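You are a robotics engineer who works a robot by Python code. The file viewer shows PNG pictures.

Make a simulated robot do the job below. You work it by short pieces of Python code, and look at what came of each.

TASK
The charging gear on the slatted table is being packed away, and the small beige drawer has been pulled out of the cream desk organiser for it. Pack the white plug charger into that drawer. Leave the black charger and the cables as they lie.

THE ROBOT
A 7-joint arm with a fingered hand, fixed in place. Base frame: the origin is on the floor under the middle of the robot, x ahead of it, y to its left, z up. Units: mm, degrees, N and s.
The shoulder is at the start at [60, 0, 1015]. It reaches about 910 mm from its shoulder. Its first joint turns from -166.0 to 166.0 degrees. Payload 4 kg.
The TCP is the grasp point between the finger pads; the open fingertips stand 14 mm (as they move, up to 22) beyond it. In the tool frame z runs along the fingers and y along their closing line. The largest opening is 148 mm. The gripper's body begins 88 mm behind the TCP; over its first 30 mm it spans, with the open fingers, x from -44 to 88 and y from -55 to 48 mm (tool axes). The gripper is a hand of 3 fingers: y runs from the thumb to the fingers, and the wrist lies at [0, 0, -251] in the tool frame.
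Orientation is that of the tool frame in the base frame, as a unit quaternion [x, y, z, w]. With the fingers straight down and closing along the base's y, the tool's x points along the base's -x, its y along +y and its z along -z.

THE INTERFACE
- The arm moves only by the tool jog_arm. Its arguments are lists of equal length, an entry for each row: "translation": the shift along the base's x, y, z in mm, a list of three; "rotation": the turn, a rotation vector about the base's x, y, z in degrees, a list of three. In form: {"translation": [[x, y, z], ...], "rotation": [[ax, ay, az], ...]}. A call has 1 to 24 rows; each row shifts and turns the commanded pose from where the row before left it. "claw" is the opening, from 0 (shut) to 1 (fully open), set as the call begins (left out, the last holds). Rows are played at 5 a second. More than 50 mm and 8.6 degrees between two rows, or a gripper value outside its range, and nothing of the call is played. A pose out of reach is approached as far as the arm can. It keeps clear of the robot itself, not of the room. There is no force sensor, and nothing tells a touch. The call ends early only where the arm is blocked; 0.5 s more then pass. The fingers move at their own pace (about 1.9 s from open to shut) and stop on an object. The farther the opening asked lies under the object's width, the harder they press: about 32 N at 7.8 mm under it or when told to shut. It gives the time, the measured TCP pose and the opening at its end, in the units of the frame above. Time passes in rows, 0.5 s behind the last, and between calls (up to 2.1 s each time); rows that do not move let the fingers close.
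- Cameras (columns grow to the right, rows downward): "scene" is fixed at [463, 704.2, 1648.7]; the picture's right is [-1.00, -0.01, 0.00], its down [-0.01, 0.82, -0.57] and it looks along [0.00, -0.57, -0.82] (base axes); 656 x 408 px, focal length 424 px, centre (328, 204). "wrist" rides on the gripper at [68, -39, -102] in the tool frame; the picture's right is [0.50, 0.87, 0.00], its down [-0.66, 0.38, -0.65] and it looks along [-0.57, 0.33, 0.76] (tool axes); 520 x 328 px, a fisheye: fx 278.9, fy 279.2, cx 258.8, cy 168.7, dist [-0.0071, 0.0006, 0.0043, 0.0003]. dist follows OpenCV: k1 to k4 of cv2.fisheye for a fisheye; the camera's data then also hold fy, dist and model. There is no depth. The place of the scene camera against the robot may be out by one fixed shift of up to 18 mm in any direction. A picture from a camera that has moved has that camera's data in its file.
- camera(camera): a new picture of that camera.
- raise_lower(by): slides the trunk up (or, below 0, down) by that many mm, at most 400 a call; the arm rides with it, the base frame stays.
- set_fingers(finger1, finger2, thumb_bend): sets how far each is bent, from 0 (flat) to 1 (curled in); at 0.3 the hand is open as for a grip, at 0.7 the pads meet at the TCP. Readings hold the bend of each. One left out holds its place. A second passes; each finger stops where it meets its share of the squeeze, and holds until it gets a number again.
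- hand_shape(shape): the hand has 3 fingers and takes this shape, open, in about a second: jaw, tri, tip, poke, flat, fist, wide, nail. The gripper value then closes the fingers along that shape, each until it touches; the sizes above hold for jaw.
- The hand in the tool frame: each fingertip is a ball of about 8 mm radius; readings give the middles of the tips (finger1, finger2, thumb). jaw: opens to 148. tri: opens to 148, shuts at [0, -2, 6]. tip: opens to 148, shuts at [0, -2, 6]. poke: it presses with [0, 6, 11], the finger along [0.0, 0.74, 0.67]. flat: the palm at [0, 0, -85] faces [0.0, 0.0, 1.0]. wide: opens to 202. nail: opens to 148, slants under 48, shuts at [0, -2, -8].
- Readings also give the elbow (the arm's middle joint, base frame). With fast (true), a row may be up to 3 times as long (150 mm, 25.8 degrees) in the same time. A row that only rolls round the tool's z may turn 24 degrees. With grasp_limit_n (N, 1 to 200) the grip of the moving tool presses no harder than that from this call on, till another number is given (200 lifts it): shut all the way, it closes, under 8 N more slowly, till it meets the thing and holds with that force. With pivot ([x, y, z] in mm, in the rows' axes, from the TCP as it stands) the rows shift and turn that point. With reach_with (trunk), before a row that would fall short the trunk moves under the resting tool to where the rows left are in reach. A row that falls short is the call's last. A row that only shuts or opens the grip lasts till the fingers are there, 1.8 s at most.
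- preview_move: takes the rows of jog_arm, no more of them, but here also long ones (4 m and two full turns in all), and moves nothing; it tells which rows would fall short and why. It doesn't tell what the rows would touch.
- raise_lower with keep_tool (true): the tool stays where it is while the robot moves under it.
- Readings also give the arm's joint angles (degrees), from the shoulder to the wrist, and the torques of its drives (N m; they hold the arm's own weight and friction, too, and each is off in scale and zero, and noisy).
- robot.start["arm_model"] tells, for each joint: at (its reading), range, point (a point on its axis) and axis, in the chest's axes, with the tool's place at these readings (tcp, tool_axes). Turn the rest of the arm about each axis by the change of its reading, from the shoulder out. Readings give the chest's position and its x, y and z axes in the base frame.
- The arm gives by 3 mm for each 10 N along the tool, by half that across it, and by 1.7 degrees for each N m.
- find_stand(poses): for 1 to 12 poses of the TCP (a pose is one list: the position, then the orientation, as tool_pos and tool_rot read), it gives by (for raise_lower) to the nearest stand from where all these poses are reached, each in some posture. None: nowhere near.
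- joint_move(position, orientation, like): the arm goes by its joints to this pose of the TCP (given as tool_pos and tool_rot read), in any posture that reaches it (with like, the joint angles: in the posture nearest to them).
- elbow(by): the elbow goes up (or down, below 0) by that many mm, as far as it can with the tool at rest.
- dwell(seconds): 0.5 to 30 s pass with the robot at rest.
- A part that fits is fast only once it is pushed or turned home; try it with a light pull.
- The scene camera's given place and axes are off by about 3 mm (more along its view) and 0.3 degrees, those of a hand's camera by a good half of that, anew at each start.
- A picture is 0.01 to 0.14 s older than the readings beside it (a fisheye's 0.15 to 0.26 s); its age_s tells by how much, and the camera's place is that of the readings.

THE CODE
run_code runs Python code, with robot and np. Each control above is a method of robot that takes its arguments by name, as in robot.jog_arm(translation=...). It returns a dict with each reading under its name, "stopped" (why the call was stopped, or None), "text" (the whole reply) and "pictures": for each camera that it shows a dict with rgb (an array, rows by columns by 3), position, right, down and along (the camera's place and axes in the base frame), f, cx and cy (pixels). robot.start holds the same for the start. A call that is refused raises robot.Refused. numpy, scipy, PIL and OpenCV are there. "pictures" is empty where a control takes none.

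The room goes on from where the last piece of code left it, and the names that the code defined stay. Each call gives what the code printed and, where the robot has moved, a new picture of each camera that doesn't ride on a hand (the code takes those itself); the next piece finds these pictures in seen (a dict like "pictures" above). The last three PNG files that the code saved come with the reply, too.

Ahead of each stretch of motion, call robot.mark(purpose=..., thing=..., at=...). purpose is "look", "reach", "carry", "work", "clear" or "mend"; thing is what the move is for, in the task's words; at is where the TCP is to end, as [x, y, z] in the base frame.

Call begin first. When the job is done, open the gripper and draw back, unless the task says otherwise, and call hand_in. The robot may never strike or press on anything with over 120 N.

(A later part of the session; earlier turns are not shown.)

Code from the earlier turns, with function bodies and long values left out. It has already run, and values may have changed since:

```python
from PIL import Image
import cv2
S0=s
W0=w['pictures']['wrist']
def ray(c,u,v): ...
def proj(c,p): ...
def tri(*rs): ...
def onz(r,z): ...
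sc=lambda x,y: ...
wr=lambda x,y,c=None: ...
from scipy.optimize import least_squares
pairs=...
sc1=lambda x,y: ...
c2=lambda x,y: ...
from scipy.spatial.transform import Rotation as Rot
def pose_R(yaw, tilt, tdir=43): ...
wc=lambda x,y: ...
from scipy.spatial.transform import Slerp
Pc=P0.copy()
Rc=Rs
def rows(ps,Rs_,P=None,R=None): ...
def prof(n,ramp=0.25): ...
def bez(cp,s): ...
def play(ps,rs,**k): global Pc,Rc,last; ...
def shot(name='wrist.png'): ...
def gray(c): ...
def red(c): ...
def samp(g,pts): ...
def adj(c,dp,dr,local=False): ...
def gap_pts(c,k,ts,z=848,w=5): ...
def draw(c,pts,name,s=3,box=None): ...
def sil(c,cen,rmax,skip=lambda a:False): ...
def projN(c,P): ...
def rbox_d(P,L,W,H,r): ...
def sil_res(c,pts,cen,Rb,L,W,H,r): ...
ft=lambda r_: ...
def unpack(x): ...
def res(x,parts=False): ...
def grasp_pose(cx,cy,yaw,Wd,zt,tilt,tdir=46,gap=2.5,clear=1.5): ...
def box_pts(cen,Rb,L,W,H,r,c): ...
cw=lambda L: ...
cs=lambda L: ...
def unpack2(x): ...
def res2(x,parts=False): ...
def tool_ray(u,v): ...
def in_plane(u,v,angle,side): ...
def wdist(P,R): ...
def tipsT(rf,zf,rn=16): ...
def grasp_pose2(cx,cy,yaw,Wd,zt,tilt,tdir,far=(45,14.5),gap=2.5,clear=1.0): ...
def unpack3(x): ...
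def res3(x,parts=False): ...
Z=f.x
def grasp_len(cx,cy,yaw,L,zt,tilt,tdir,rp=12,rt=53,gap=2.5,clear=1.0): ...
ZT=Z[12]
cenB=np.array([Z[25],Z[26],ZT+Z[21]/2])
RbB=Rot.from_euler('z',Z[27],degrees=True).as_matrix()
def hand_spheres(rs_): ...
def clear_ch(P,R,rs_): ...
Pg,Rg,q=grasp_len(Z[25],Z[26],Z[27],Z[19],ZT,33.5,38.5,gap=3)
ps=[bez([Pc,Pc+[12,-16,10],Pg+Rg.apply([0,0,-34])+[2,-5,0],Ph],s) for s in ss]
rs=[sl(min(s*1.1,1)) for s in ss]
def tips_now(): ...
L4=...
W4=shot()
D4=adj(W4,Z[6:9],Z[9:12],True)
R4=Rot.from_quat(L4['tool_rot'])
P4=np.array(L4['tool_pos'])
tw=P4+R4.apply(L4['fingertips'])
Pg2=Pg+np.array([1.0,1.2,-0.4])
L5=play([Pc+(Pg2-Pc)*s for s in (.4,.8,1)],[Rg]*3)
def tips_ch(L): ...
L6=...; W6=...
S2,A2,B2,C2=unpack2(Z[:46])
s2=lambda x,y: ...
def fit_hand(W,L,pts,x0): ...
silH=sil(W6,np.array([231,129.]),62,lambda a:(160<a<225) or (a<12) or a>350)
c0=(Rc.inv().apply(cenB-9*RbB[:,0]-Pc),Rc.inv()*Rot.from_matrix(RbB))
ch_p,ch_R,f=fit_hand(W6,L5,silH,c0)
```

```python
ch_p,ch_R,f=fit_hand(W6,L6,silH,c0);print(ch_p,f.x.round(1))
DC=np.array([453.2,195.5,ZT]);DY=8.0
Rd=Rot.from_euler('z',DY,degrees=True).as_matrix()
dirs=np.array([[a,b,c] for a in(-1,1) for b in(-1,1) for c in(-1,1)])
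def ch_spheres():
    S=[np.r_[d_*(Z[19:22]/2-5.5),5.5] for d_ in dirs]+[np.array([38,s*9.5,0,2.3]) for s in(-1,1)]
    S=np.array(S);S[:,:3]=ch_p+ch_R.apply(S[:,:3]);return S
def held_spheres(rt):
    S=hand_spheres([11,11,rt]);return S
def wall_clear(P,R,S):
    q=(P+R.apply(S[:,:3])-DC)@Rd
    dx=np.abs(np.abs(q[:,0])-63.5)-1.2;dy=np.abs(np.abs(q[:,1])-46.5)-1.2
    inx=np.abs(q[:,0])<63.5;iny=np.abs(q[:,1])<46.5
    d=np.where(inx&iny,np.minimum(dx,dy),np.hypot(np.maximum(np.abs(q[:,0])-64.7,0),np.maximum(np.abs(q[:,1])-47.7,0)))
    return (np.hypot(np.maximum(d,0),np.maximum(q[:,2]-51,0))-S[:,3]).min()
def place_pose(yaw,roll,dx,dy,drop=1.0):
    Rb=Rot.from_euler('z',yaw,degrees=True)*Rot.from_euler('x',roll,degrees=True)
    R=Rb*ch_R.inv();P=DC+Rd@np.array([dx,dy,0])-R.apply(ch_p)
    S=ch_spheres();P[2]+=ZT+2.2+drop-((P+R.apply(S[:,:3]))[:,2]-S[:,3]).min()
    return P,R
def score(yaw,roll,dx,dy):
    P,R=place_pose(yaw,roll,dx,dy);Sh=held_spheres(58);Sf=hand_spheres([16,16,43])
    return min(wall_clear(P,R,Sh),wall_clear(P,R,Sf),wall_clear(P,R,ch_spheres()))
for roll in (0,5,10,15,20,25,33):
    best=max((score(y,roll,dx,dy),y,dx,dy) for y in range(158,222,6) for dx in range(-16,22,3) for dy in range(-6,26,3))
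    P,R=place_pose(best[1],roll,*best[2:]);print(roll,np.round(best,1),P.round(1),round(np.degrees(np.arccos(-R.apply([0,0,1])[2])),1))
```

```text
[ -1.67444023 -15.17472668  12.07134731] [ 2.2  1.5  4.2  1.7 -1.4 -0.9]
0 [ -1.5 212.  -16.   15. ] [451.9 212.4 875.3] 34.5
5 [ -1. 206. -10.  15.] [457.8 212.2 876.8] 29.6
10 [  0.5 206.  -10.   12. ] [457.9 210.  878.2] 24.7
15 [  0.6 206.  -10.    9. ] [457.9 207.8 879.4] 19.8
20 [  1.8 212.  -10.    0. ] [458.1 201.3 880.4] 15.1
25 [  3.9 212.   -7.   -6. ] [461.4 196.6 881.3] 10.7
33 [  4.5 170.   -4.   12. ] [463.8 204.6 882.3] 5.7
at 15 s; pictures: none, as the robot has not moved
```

```python
ch_p=np.array([-2.8,-15.2,9.8])
def held(rt,sh):
    S=hand_spheres([11,11,rt]);n_=len(S)//3
    S[:2*n_,1]+=sh*(S[:2*n_,2]+96)/102;S[:,3]-=np.where(S[:,3]>11,0.8,0);return S
SH=np.r_[held(58,0),held(43,6)]
from scipy.optimize import minimize
def score(yaw,roll,dx,dy):
    P,R=place_pose(yaw,roll,dx,dy);return min(wall_clear(P,R,SH),wall_clear(P,R,ch_spheres()))
for roll in (10,15,20,25,30):
    for y0 in (172,188,204):
        b=max((score(y0,roll,dx,dy),dx,dy) for dx in range(-15,22,2) for dy in range(-10,26,2))
        P,R=place_pose(y0,roll,*b[1:]);print(roll,y0,np.round(b,1),P.round(1),round(np.degrees(np.arccos(-R.apply([0,0,1])[2])),1))
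```

```text
10 172 [-8. -1. 24.] [464.7 215.3 876.6] 24.7
10 188 [-0.7 -5.  24. ] [461.2 219.3 876.6] 24.7
10 204 [ 1.2 -9.  12. ] [458.1 211.3 876.6] 24.7
15 172 [-5.2  3.  24. ] [468.8 216.6 877.6] 19.8
15 188 [ 0.3  5.  20. ] [471.5 217.4 877.6] 19.8
15 204 [ 0.6 -9.   8. ] [458.3 208.  877.6] 19.8
20 172 [-2.  1. 22.] [467.2 215.1 878.5] 15.1
20 188 [ 0.8  5.  16. ] [472.  214.2 878.5] 15.1
20 204 [ 2.1 -7.   4. ] [460.6 205.  878.5] 15.1
25 172 [ 1.2  5.  20. ] [471.5 214.4 879.2] 10.7
25 188 [ 2.5  3.  10. ] [470.7 208.7 879.2] 10.7
25 204 [ 3.4 -5.  -2. ] [463.1 200.  879.2] 10.7
30 172 [ 4. -1. 14.] [466.5 208.4 879.8] 6.9
30 188 [4. 1. 4.] [469.5 203.2 879.8] 6.9
30 204 [ 4.5 -1.  -8. ] [467.6 195.3 879.8] 6.9
at 15 s; pictures: none, as the robot has not moved
```

```python
P,R=place_pose(188,25,3,10)
q=(P+R.apply(SH[:,:3])-DC)@Rd
cl=np.array([wall_clear(P,R,SH[i:i+1]) for i in range(len(SH))])
for i in np.argsort(cl)[:14]: print(i,(i%63)//21,SH[i].round(1),q[i].round(1),cl[i].round(1))
print(R.as_matrix().round(2))
```

```text
97 1 [-38.5  25.4 -42.4  13.2] [ 46.6 -35.   62.8] 2.5
98 1 [-38.5  25.4 -42.4  13.2] [ 46.6 -35.   62.8] 2.5
72 0 [ 26.3  19.3 -25.6  11.9] [42.3 31.9 56.8] 2.8
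34 1 [-38.5  22.2 -42.4  13.2] [ 43.4 -34.8  63.1] 2.8
35 1 [-38.5  22.2 -42.4  13.2] [ 43.4 -34.8  63.1] 2.8
9 0 [ 26.3  15.2 -25.6  11.9] [38.2 32.  57.2] 2.8
73 0 [ 29.3  20.8 -29.8  12.2] [44.4 34.2 61.2] 2.9
10 0 [ 29.3  16.9 -29.8  12.2] [40.5 34.3 61.6] 3.1
96 1 [-35.5  23.9 -38.2  12.9] [ 44.8 -31.2  59.3] 3.5
33 1 [-35.5  20.5 -38.2  12.9] [ 41.4 -31.1  59.6] 3.8
8 0 [ 23.2  13.4 -21.4  11.5] [35.9 29.7 52.8] 4.2
71 0 [ 23.2  17.8 -21.4  11.5] [40.2 29.5 52.4] 4.3
74 0 [ 32.4  22.4 -34.   12.5] [46.5 36.5 65.6] 4.6
11 0 [ 32.4  18.7 -34.   12.5] [42.9 36.6 66. ] 4.8
[[-0.08  0.99 -0.12]
 [ 0.98  0.1   0.14]
 [ 0.15 -0.11 -0.98]]
at 15 s; pictures: none, as the robot has not moved
```

```python
b=max((score(y,28,dx,dy),y,dx,dy) for y in range(188,222,4) for dx in range(-10,12,2) for dy in range(-14,14,2));print(b)
PL=b[1:]
Pp,Rp=place_pose(PL[0],28,PL[1],PL[2],drop=1.5);print(Pp,Rp.as_quat())
Phv=Pp+np.array([0,0,62])
poly=np.array([[540,397],[445,338],[305,560],[405,615]],np.float32)
def org_clear(P,R):
    S=np.r_[SH,ch_spheres(),[[0,0,-110,52],[0,0,-160,45],[68,-39,-102,25]]];w=P+R.apply(S[:,:3])
    d=np.array([max(-cv2.pointPolygonTest(poly,(float(a),float(b_)),True),0) for a,b_ in w[:,:2]])
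    return (np.hypot(d,np.maximum(w[:,2]-952,0))-S[:,3]).min()
ss=prof(19,.3);sl=Slerp([0,1],Rot.concatenate([Rc,Rp]))
cp=[Pc,Pc+np.array([-35,-30,95]),np.array([615,330,1000]),np.array([500,215,1010]),Phv]
fine=np.linspace(0,1,400);pts=np.array([bez(cp,s) for s in fine]);al=np.r_[0,np.cumsum(np.linalg.norm(np.diff(pts,axis=0),axis=1))];al/=al[-1]
ps=[bez(cp,np.interp(s,al,fine)) for s in ss]
rs=[sl(float(np.clip((s-.06)/.92,0,1))) for s in ss]
for p,r in zip(ps,rs): print(p.round(),round(wdist(p,r)),round(org_clear(p,r)),round(wall_clear(p,r,np.r_[SH,ch_spheres()])))
T,A=rows(ps,rs);pv=robot.preview_move(translation=T,rotation=A);print(pv['text'],np.linalg.norm(A,axis=1).max(),np.linalg.norm(T,axis=1).max())
ok='every row is in reach' in pv['text'] and np.linalg.norm(A,axis=1).max()<8.6 and min(org_clear(p,r) for p,r in zip(ps,rs))>25 and max(wdist(p,r) for p,r in zip(ps,rs))<660
print(ok)
if ok:
    robot.mark(purpose='carry',thing='white plug charger',at=[float(v) for v in Pp])
    L7=play(ps,rs)
    W7=shot()
```

```text
(np.float64(4.500915507174154), 208, -4, -8)
[464.15012777 195.608221   880.09078697] [ 0.53407611  0.84235897 -0.0166461  -0.07012126]
[667. 510. 872.] 658 51 214
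[665. 507. 880.] 655 53 212
[660. 501. 892.] 649 49 207
[654. 490. 907.] 644 48 199
[646. 473. 924.] 638 49 188
[635. 449. 942.] 631 55 171
[624. 422. 956.] 624 49 155
[611. 394. 968.] 617 26 142
[598. 366. 976.] 610 13 132
[582. 338. 983.] 602 28 106
[566. 310. 986.] 593 47 84
[548. 283. 988.] 582 65 70
[528. 257. 986.] 568 84 58
[508. 234. 980.] 552 99 52
[491. 217. 971.] 537 108 49
[478. 205. 961.] 525 102 45
[470. 199. 951.] 516 98 41
[465. 196. 945.] 509 96 34
[464. 196. 942.] 507 96 31
every row is in reach
fingertips at the last pose, as now bent (base frame): [[469.0, 209.0, 937.0], [478.0, 192.0, 935.0], [425.0, 177.0, 940.0]] 7.704358145195159 32.52737313648634
False
at 15 s; pictures: scene
```

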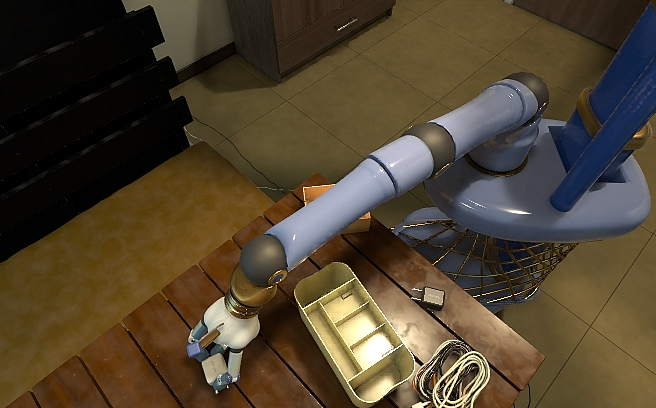

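```python
cp=[Pc,Pc+np.array([-32,-30,100]),np.array([650,330,1025]),np.array([505,210,1015]),Phv]
pts=np.array([bez(cp,s) for s in fine]);al=np.r_[0,np.cumsum(np.linalg.norm(np.diff(pts,axis=0),axis=1))];al/=al[-1]
ps=[bez(cp,np.interp(s,al,fine)) for s in ss]
print([(round(wdist(p,r)),round(org_clear(p,r))) for p,r in zip(ps,rs)])
T,A=rows(ps,rs);pv=robot.preview_move(translation=T,rotation=A);print(pv['text'])
ok='every row is in reach' in pv['text'] and min(org_clear(p,r) for p,r in zip(ps,rs))>25 and max(wdist(p,r) for p,r in zip(ps,rs))<660
print(ok)
if ok:
    robot.mark(purpose='carry',thing='white plug charger',at=[float(v) for v in Pp])
    L7=play(ps,rs)
    W7=shot()
    D7=adj(W7,Z[6:9],Z[9:12],True)
    rim=[DC+Rd@np.array([a,b_,50.5]) for a in np.linspace(-63.5,63.5,12) for b_ in(-46.5,46.5)]+[DC+Rd@np.array([a,b_,50.5]) for b_ in np.linspace(-46.5,46.5,9) for a in(-63.5,63.5)]
    draw(W7,projN(D7,rim),'a.png')
```

```text
[(658, 51), (655, 53), (650, 51), (647, 51), (643, 56), (639, 66), (634, 61), (629, 38), (622, 31), (614, 45), (604, 63), (591, 79), (575, 94), (556, 106), (539, 113), (526, 105), (516, 99), (509, 96), (507, 96)]
every row is in reach
fingertips at the last pose, as now bent (base frame): [[469.0, 208.0, 937.0], [477.0, 192.0, 935.0], [425.0, 177.0, 940.0]]
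True
t: 19.2
tool_pos: [463.8, 193.0, 943.7]
tool_rot: [0.536, 0.841, -0.017, -0.072]
finger_gap: 38.6
shape: fingers
bend: [0.67, 0.67, 0.53]
fingertips: [[9.4, 11.2, 6.3], [-8.9, 11.0, 5.9], [0.4, -42.2, 7.2]]
joint angles: [-18.7, 24.2, 4.9, 93.3, 4.0, 68.9, -3.3]
joint torques: [-0.34, -13.29, 0.03, -5.74, 0.05, 0.14, 0.06]
elbow: [221.7, 57.2, 1308.2]
joints allow a turn about the tool's z of: [190.0, -220.0]
trunk travel left (down, up): [-450.0, 140.0]
chest position: [-0.5, 0.3, 1015.4]
chest axes: [[1.0, 0.0, 0.0], [0.0, 1.0, -0.0001], [0.0, 0.0001, 1.0]]
cmd [464.2 195.6 942.1] err [-0.4 -2.6  1.6] [ 0.06  0.21 -0.27]
at 19 s; pictures: scene, wrist.png, a.png
```

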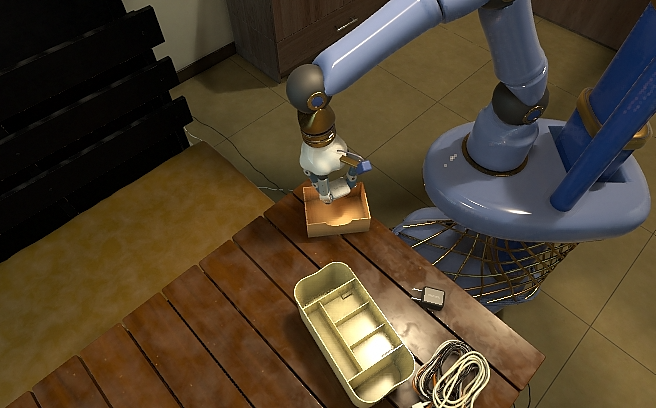

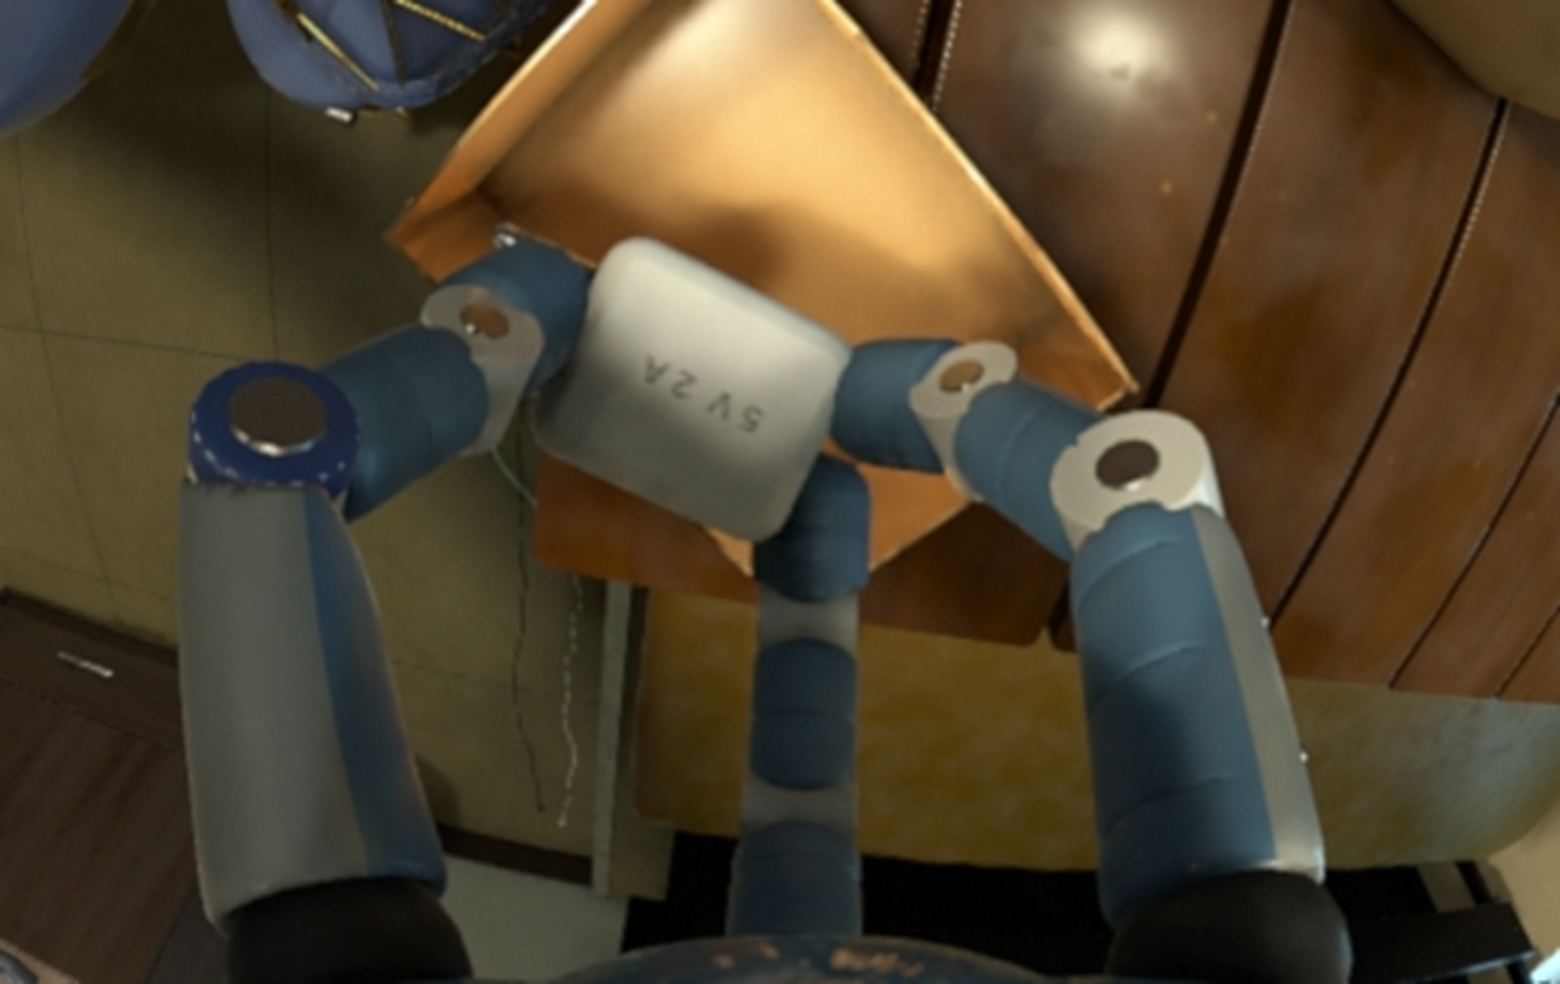

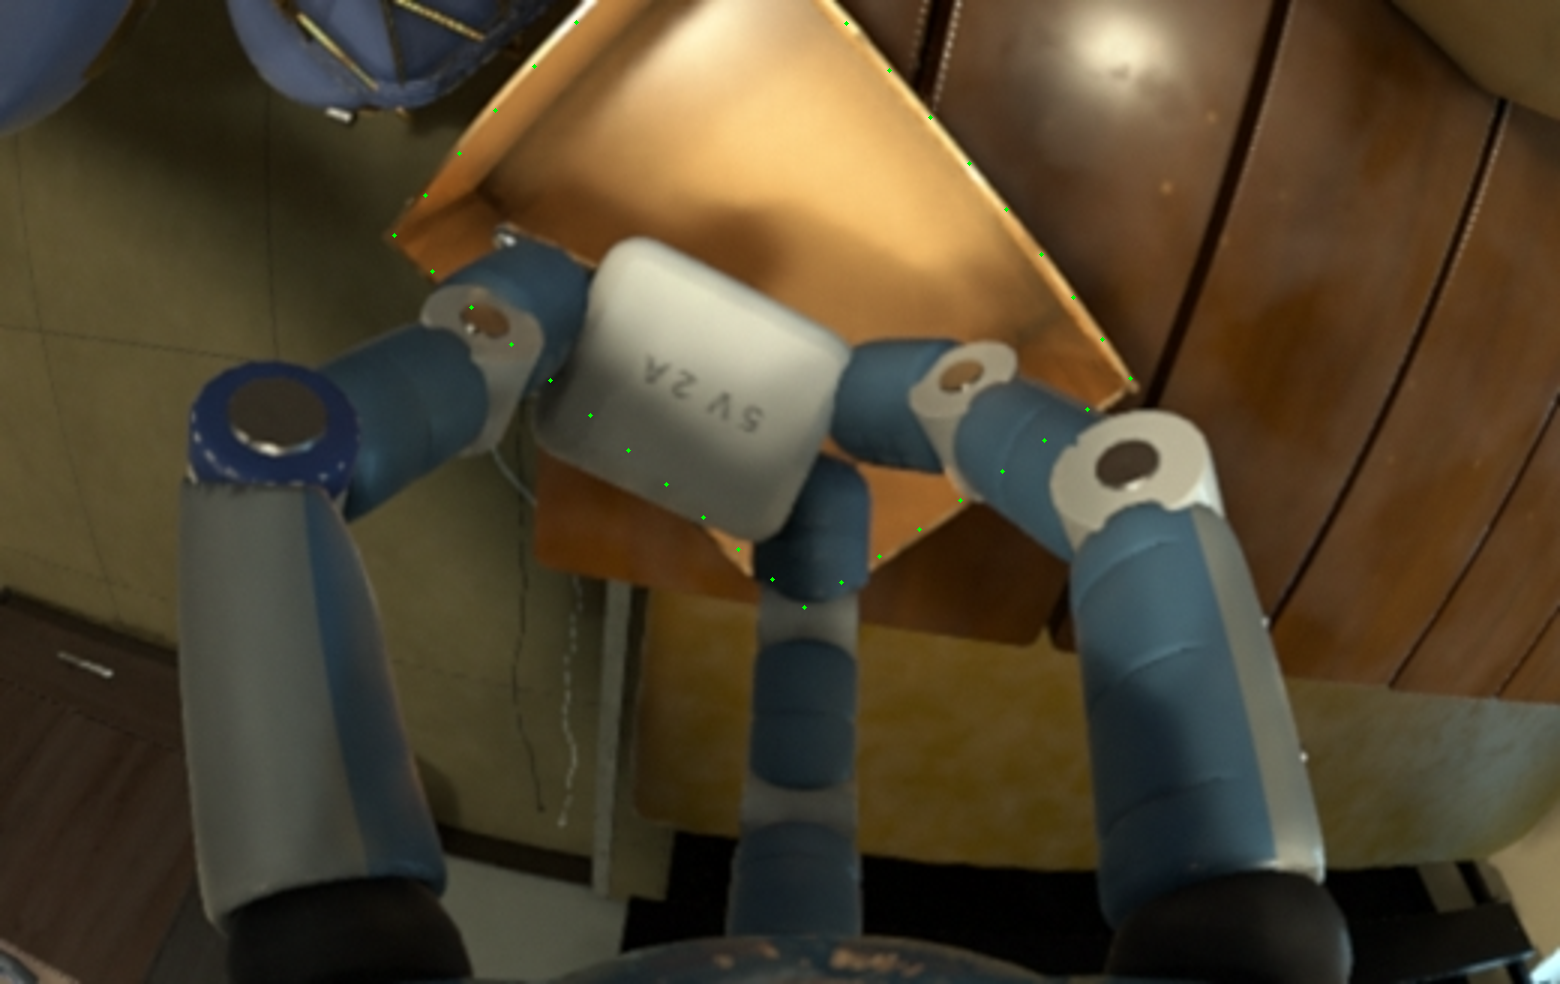

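```python
Pp2=Pp+np.array([0.2,1.5,-1.0])
robot.mark(purpose='carry',thing='white plug charger',at=[float(v) for v in Pp2])
L8=play([Pc+(Pp2-Pc)*s for s in (.12,.36,.6,.79,.91,.97,1)],[Rp]*7)
W8=shot()
D8=adj(W8,Z[6:9],Z[9:12],True);draw(W8,projN(D8,rim),'wrist.png')
P8=np.array(L8['tool_pos']);R8=Rot.from_quat(L8['tool_rot']);S=ch_spheres()
print('lowest',((P8+R8.apply(S[:,:3]))[:,2]-S[:,3]).min()-ZT,'wall',wall_clear(P8,R8,SH))
```

```text
t: 21.1
tool_pos: [465.1, 194.6, 879.6]
tool_rot: [0.536, 0.841, -0.017, -0.072]
finger_gap: 38.5
shape: fingers
bend: [0.67, 0.67, 0.53]
fingertips: [[9.4, 11.2, 6.3], [-8.9, 11.0, 5.9], [0.4, -42.2, 7.2]]
joint angles: [-18.8, 29.0, 5.0, 97.8, 3.9, 59.6, -3.8]
joint torques: [0.15, -13.8, 0.29, -5.14, 0.06, 0.12, 0.01]
elbow: [242.1, 66.8, 1290.1]
joints allow a turn about the tool's z of: [220.0, -220.0]
trunk travel left (down, up): [-450.0, 140.0]
chest position: [-0.4, 0.3, 1015.4]
chest axes: [[1.0, 0.0, -0.0001], [0.0, 1.0, -0.0001], [0.0001, 0.0001, 1.0]]
cmd [464.4 197.1 879.1] err [ 0.7 -2.5  0.5] [ 0.06  0.21 -0.27]
lowest 3.2270933705875677 wall 3.712544581625549
at 21 s; pictures: scene, wrist.png
```

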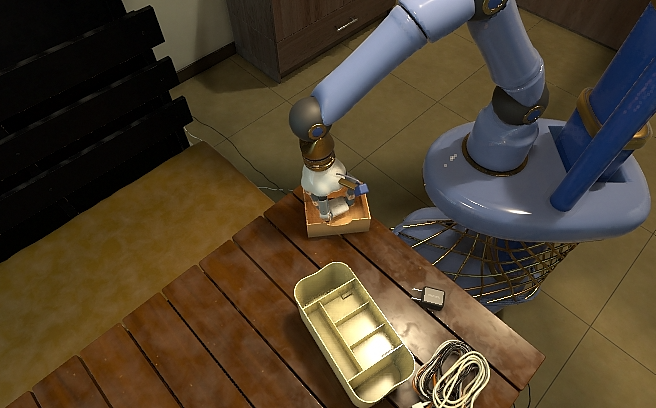

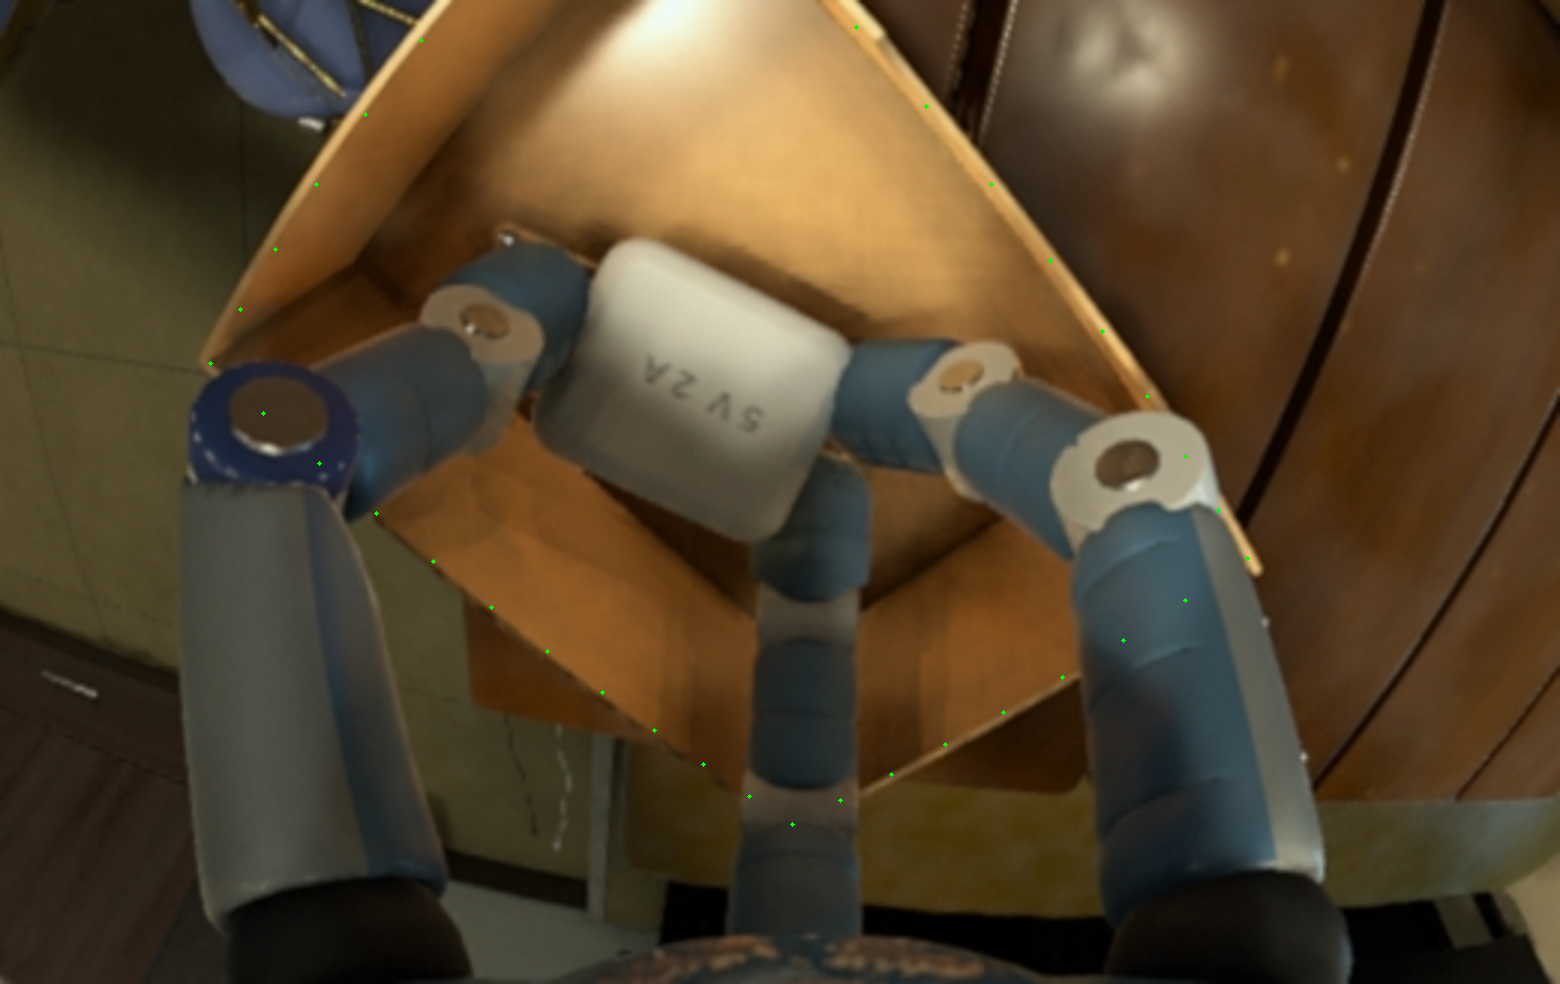

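```python
robot.mark(purpose='clear',thing='white plug charger',at=[float(v) for v in Pp2])
L9=robot.set_fingers(thumb_bend=0.43);print(L9['text'])
W9=shot()
```

```text
t: 22.2
tool_pos: [465.1, 194.5, 879.7]
tool_rot: [0.536, 0.841, -0.017, -0.072]
finger_gap: 42.2
shape: fingers
bend: [0.73, 0.68, 0.43]
fingertips: [[6.4, -3.1, 2.7], [-9.7, 5.2, 6.1], [0.5, -58.5, 6.2]]
joint angles: [-18.8, 29.0, 5.0, 97.8, 3.9, 59.6, -3.8]
joint torques: [0.14, -14.22, 0.01, -4.92, -0.01, 0.05, 0.02]
elbow: [242.1, 66.8, 1290.1]
trunk travel left (down, up): [-450.0, 140.0]
chest position: [-0.4, 0.3, 1015.4]
chest axes: [[1.0, 0.0, 0.0], [0.0, 1.0, -0.0001], [0.0, 0.0001, 1.0]]
at 22 s; pictures: scene, wrist.png
```

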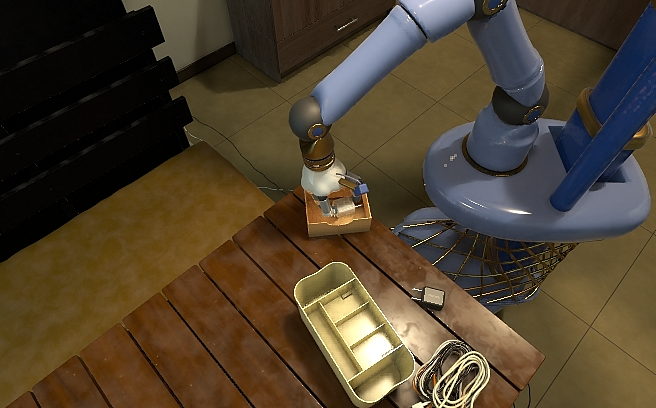

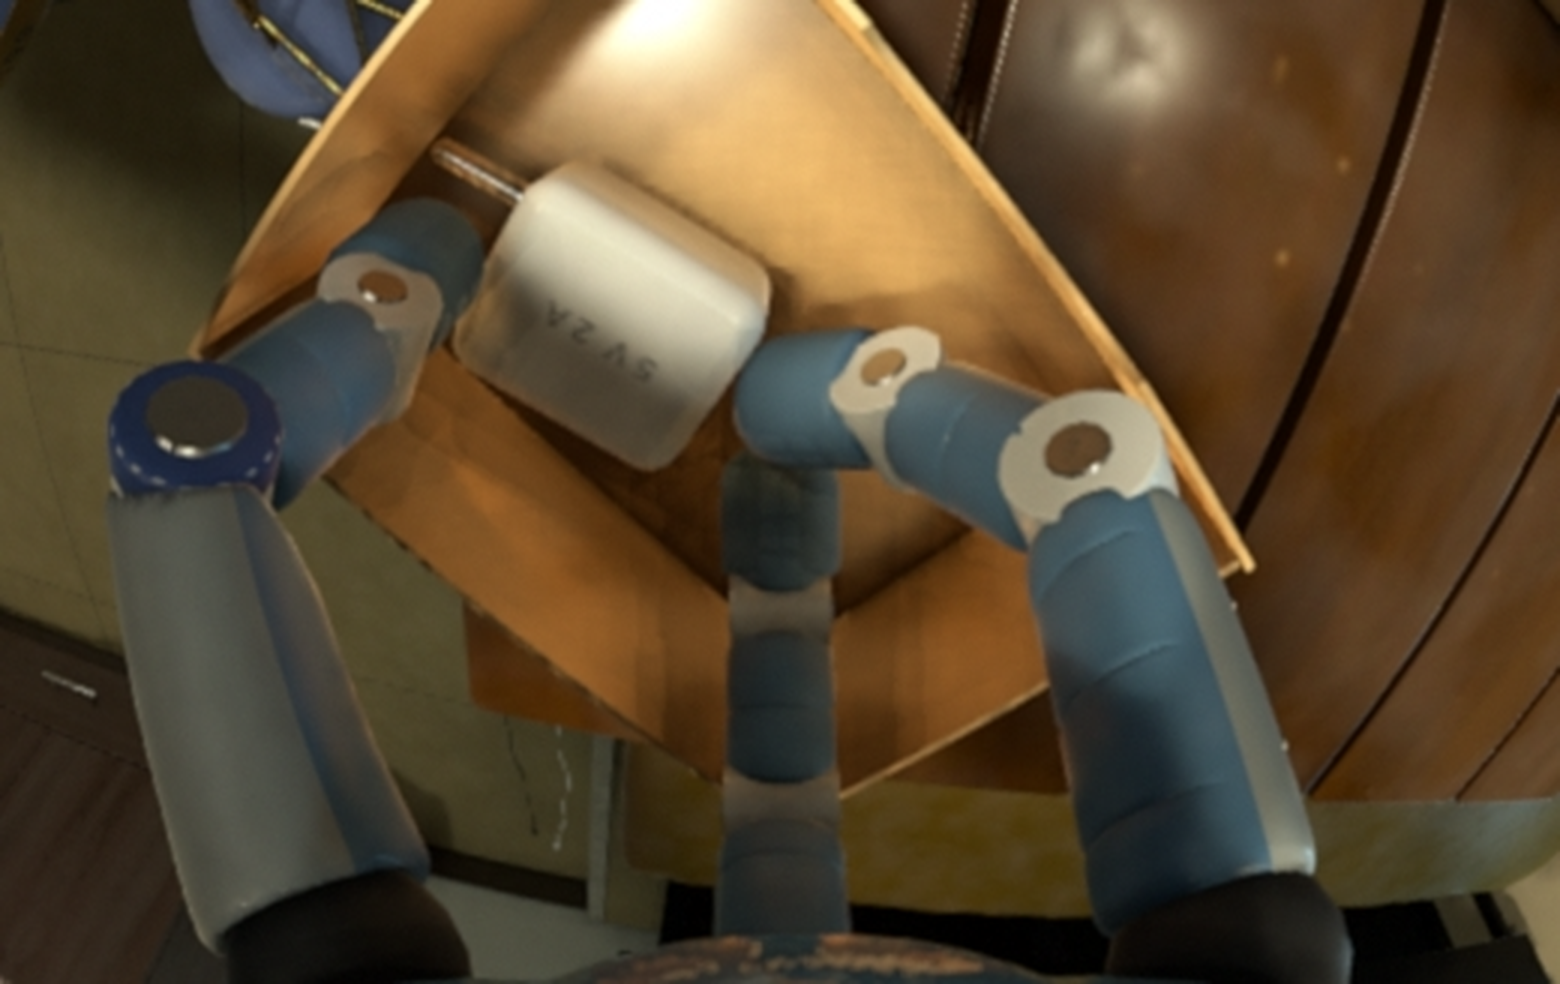

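```python
W9b=shot()
Image.fromarray(W9b['rgb']).crop((100,30,300,180)).resize((1400,1050),Image.BICUBIC).save('crop.png')
D9=adj(W9b,Z[6:9],Z[9:12],True)
e3=lambda L:[np.array([x/3-.5,y/3-.5]) for x,y in L]
s9=e3([(575,161),(600,168),(650,196),(700,226),(750,257),(769,285),(768,320),(720,385),(690,432),(670,462),(648,471),(600,448),(540,413),(480,378),(455,348),(500,235),(535,182)])
pin9=e3([(440,152)])
P9=np.array(L9['tool_pos']);R9=Rot.from_quat(L9['tool_rot'])
def r9(x):
    Rb=Rot.from_euler('ZYX',x[3:6],degrees=True).as_matrix();cen=x[:3]
    pin=cen+Rb@np.array([Z[19]/2+Z[23],-9.5,0])
    return np.r_[sil_res(D9,s9,cen,Rb,*Z[19:23])/.5,(proj(D9,pin)-pin9[0])/1.5,(x[2]-866)/4]
f=least_squares(r9,[440,182,865,208,0,0],loss='soft_l1');print(f.x.round(1),np.abs(f.fun).mean())
Rb9=Rot.from_euler('ZYX',f.x[3:6],degrees=True).as_matrix()
q=(P9+R9.apply(L9['fingertips'])-f.x[:3])@Rb9;print(q.round(1),(rbox_d(q,*Z[19:23])-8).round(1))
print(((f.x[:3]-DC)@Rd).round(1))
```

```text
[ 4.344e+02  1.810e+02  8.656e+02  2.017e+02 -2.000e-01 -1.100e+00] 0.38933459736490744
[[-29.8  -7.9  12.4]
 [-38.5   7.4   6.8]
 [ 25.3   1.1  14.2]] [ 1.2  9.  -1.9]
[-20.6 -11.7  16. ]
at 22 s; pictures: wrist.png, crop.png
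```

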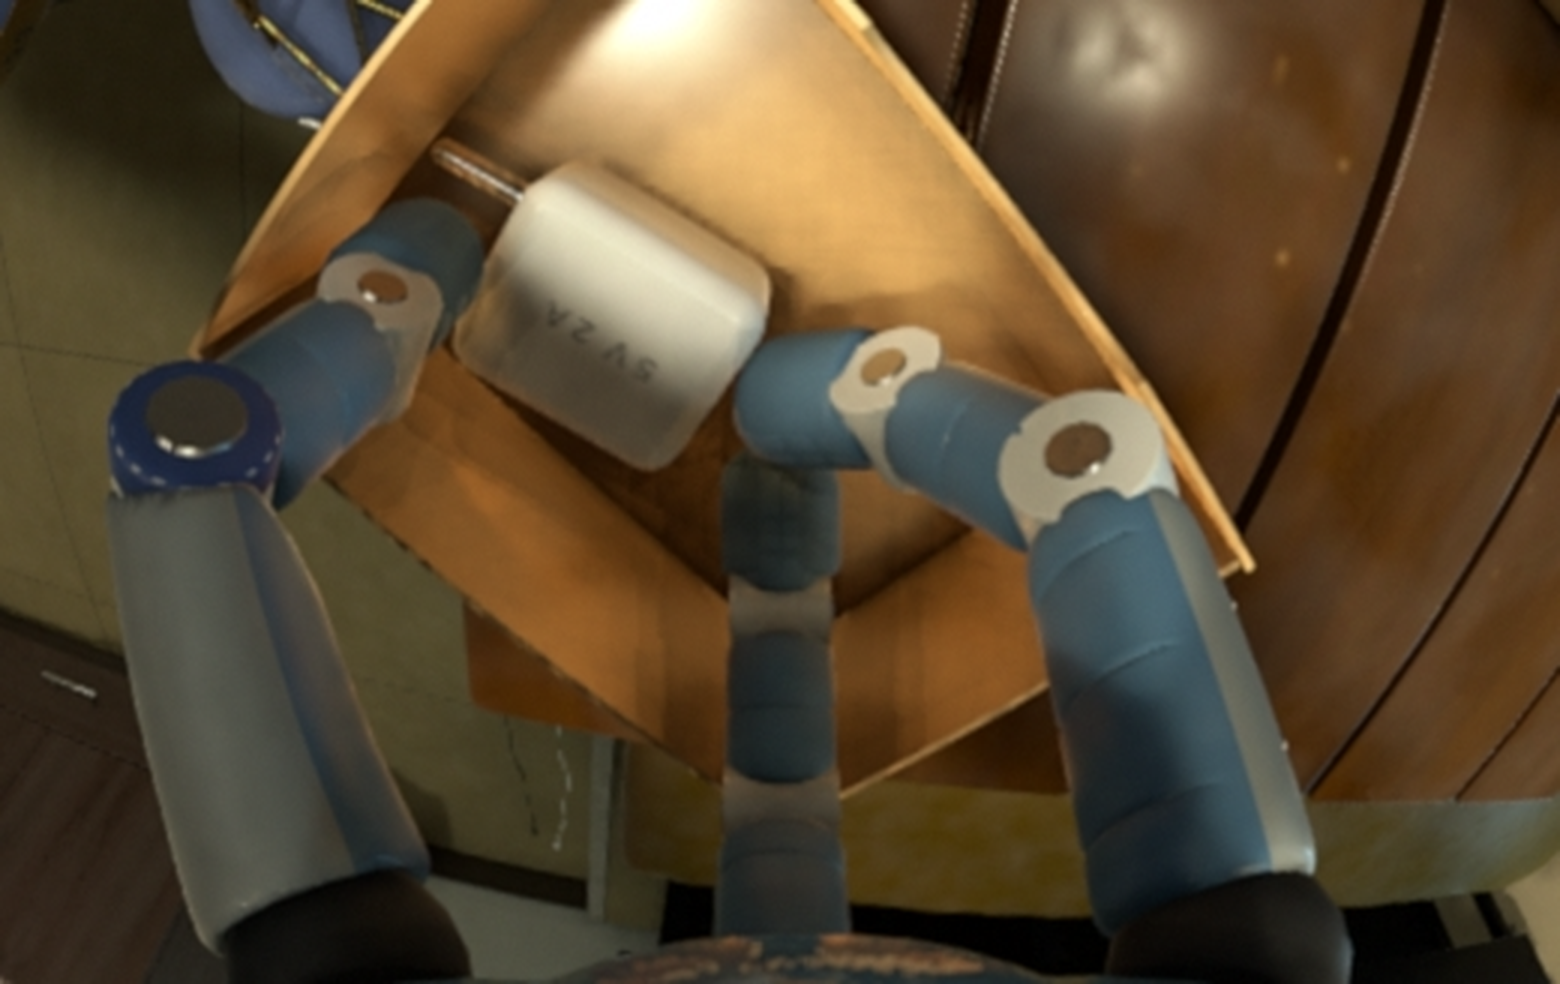

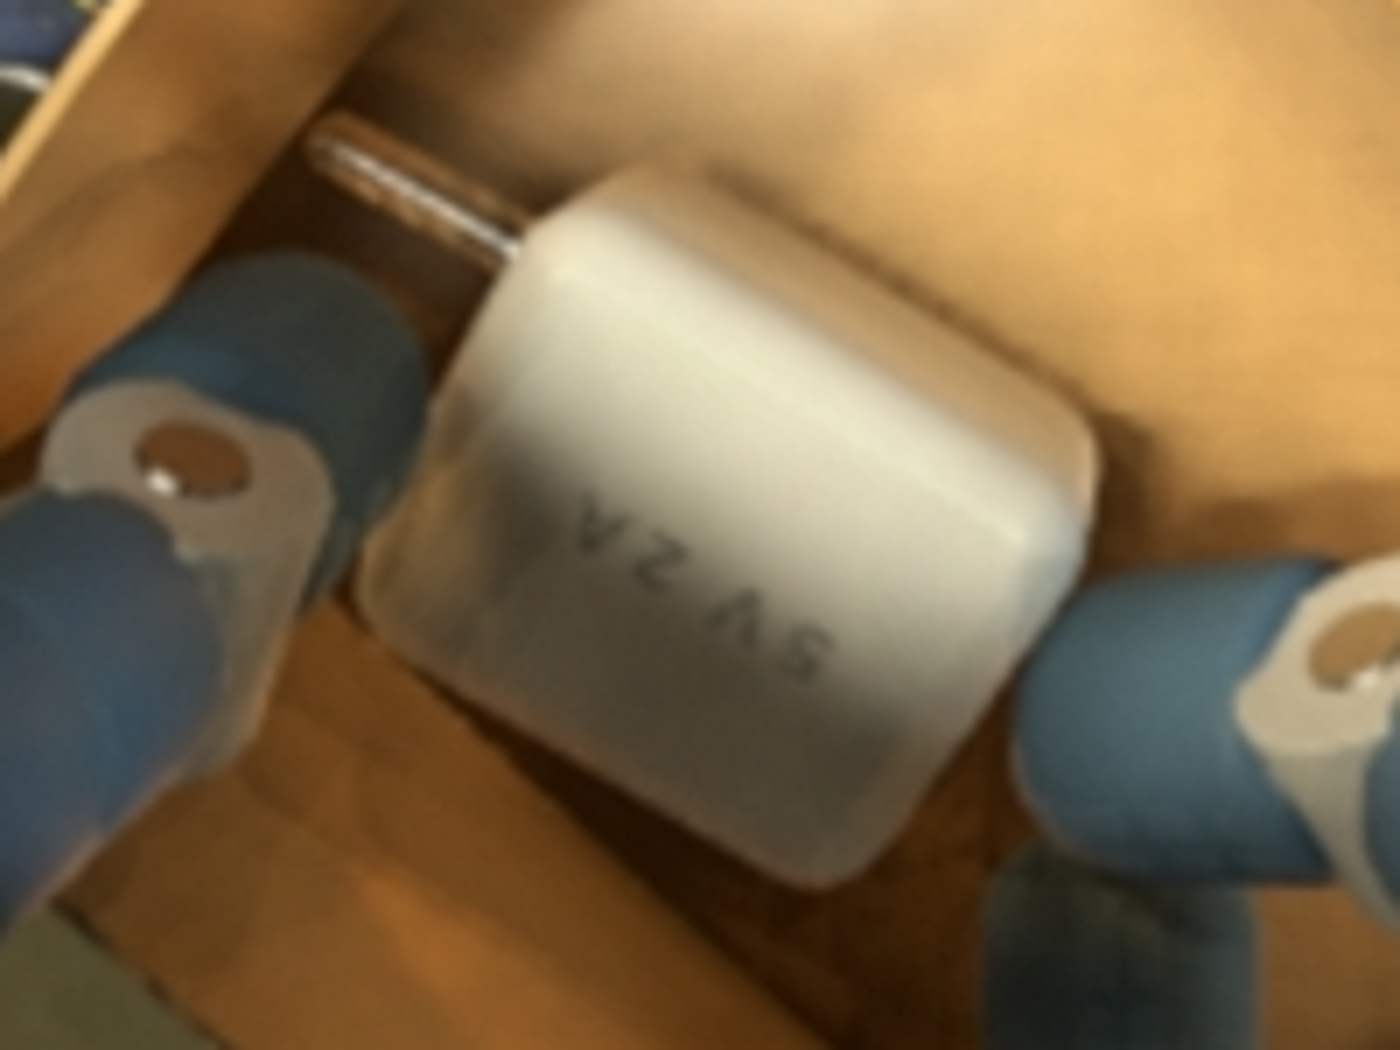

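```python
Pe=Pc+np.array([-10,-25,150])
robot.mark(purpose='clear',thing='white plug charger',at=[float(v) for v in Pe])
L10=robot.set_fingers(finger1=0.665);print(L10['bend'],L10['fingertips'])
if L10['fingertips'][0][1]>2:
    up=np.array([0,-1,62.])
    L11=play([Pc+up*s for s in (.08,.28,.62,1)],[Rp]*4)
    W11=shot('a.png')
else: shot('a.png')
```

```text
[0.66, 0.68, 0.44] [[13.1, 7.7, 6.2], [-9.7, 5.2, 6.1], [0.2, -58.0, 6.2]]
t: 24.5
tool_pos: [464.5, 193.3, 942.7]
tool_rot: [0.536, 0.841, -0.016, -0.071]
finger_gap: 52.2
shape: fingers
bend: [0.66, 0.68, 0.44]
fingertips: [[13.1, 7.7, 6.2], [-9.7, 5.2, 6.1], [0.2, -58.0, 6.2]]
joint angles: [-18.5, 24.3, 5.2, 93.2, 3.9, 68.8, -3.2]
joint torques: [0.29, -13.05, 0.0, -5.81, 0.04, 0.15, 0.01]
elbow: [222.1, 56.3, 1307.8]
joints allow a turn about the tool's z of: [190.0, -220.0]
trunk travel left (down, up): [-450.0, 140.0]
chest position: [-0.4, 0.3, 1015.3]
chest axes: [[1.0, 0.0, -0.0001], [0.0, 1.0, -0.0002], [0.0001, 0.0002, 1.0]]
cmd [464.4 196.1 941.1] err [ 0.1 -2.8  1.6] [ 0.1   0.05 -0.28]
at 24 s; pictures: scene, a.png
```

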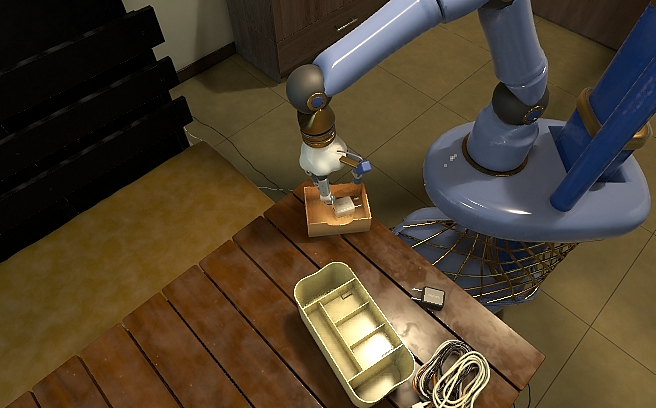

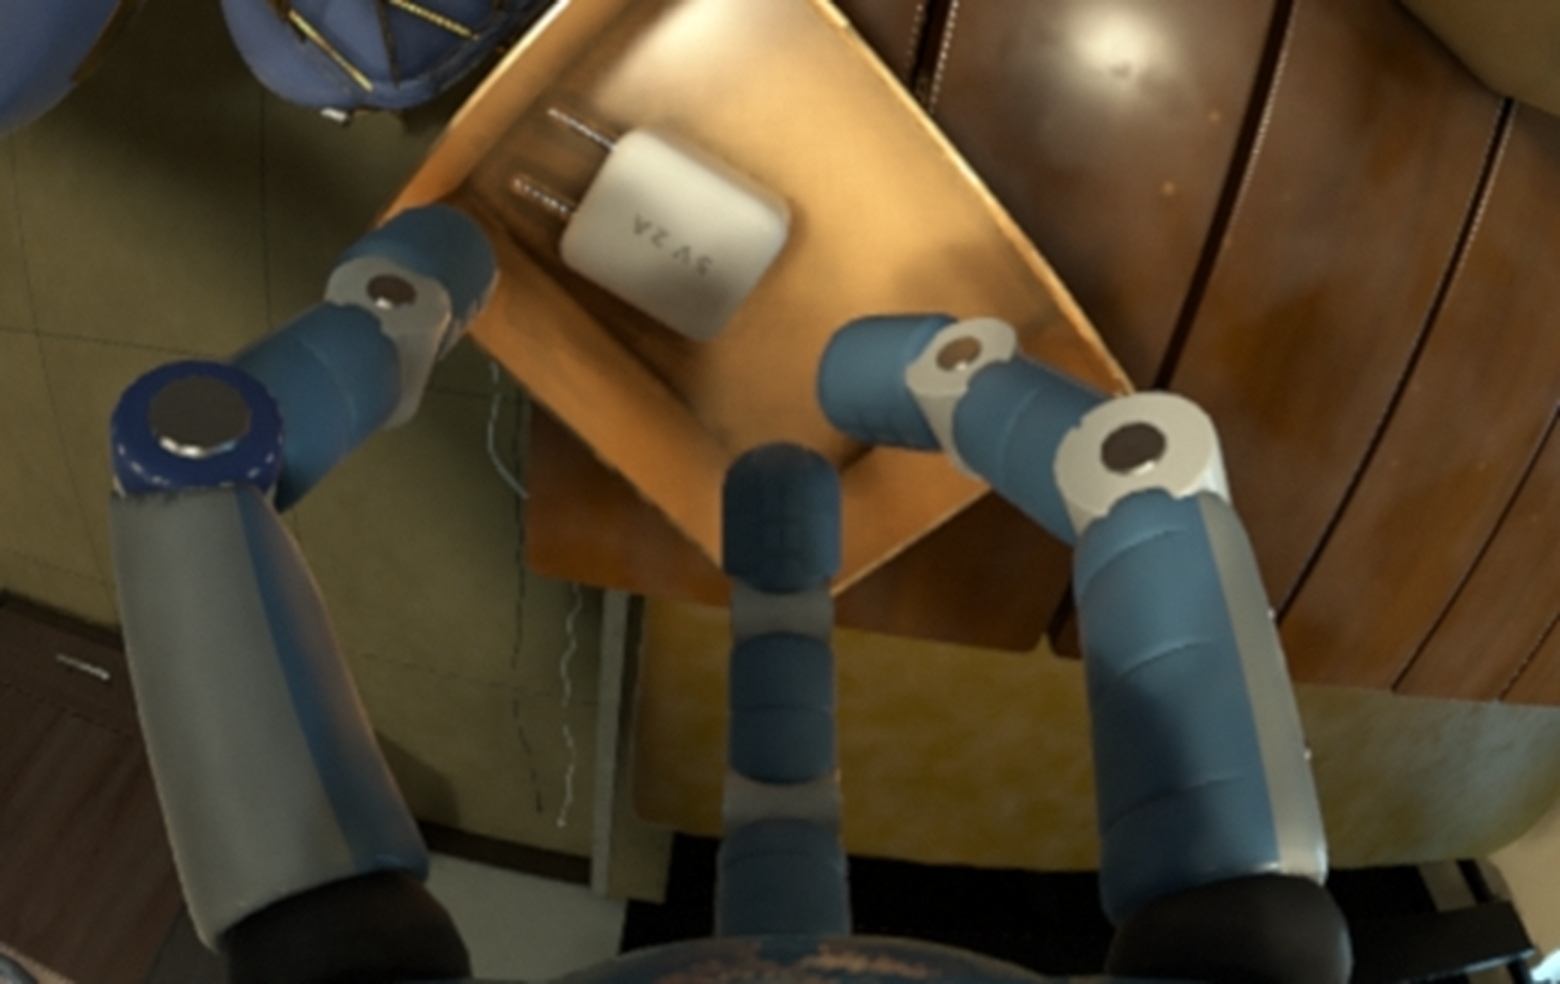

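```python
robot.mark(purpose='clear',thing='white plug charger',at=[float(v) for v in Pe])
L12=play([Pc+(Pe-Pc)*s for s in prof(6,.3)],[Rp]*6,claw=1.0)
SE=robot.camera(camera='scene')['pictures']['scene']
both=np.concatenate([S0['rgb'][160:408,280:520],SE['rgb'][160:408,280:520]],1)
Image.fromarray(both).resize((1680,868),Image.LANCZOS).save('crop.png')
shot()
```

```text
t: 26.1
tool_pos: [452.2, 172.8, 1031.5]
tool_rot: [0.536, 0.841, -0.017, -0.072]
finger_gap: 147.8
shape: jaw
bend: [0.29, 0.3, 0.3]
fingertips: [[72.7, 41.3, 6.2], [-70.9, 41.2, 5.8], [-0.1, -82.3, 5.9]]
joint angles: [-16.5, 17.4, 4.8, 87.6, 4.1, 81.5, -4.6]
joint torques: [0.35, -12.36, 0.02, -5.9, 0.05, 0.13, -0.05]
elbow: [187.9, 41.2, 1328.7]
joints allow a turn about the tool's z of: [180.0, -220.0]
trunk travel left (down, up): [-450.0, 140.0]
chest position: [-0.4, 0.3, 1015.4]
chest axes: [[1.0, 0.0, -0.0001], [0.0, 1.0, -0.0001], [0.0001, 0.0001, 1.0]]
cmd [ 454.4  172.1 1029.1] err [-2.2  0.7  2.4] [ 0.06  0.21 -0.27]
at 26 s; pictures: scene, crop.png, wrist.png
```

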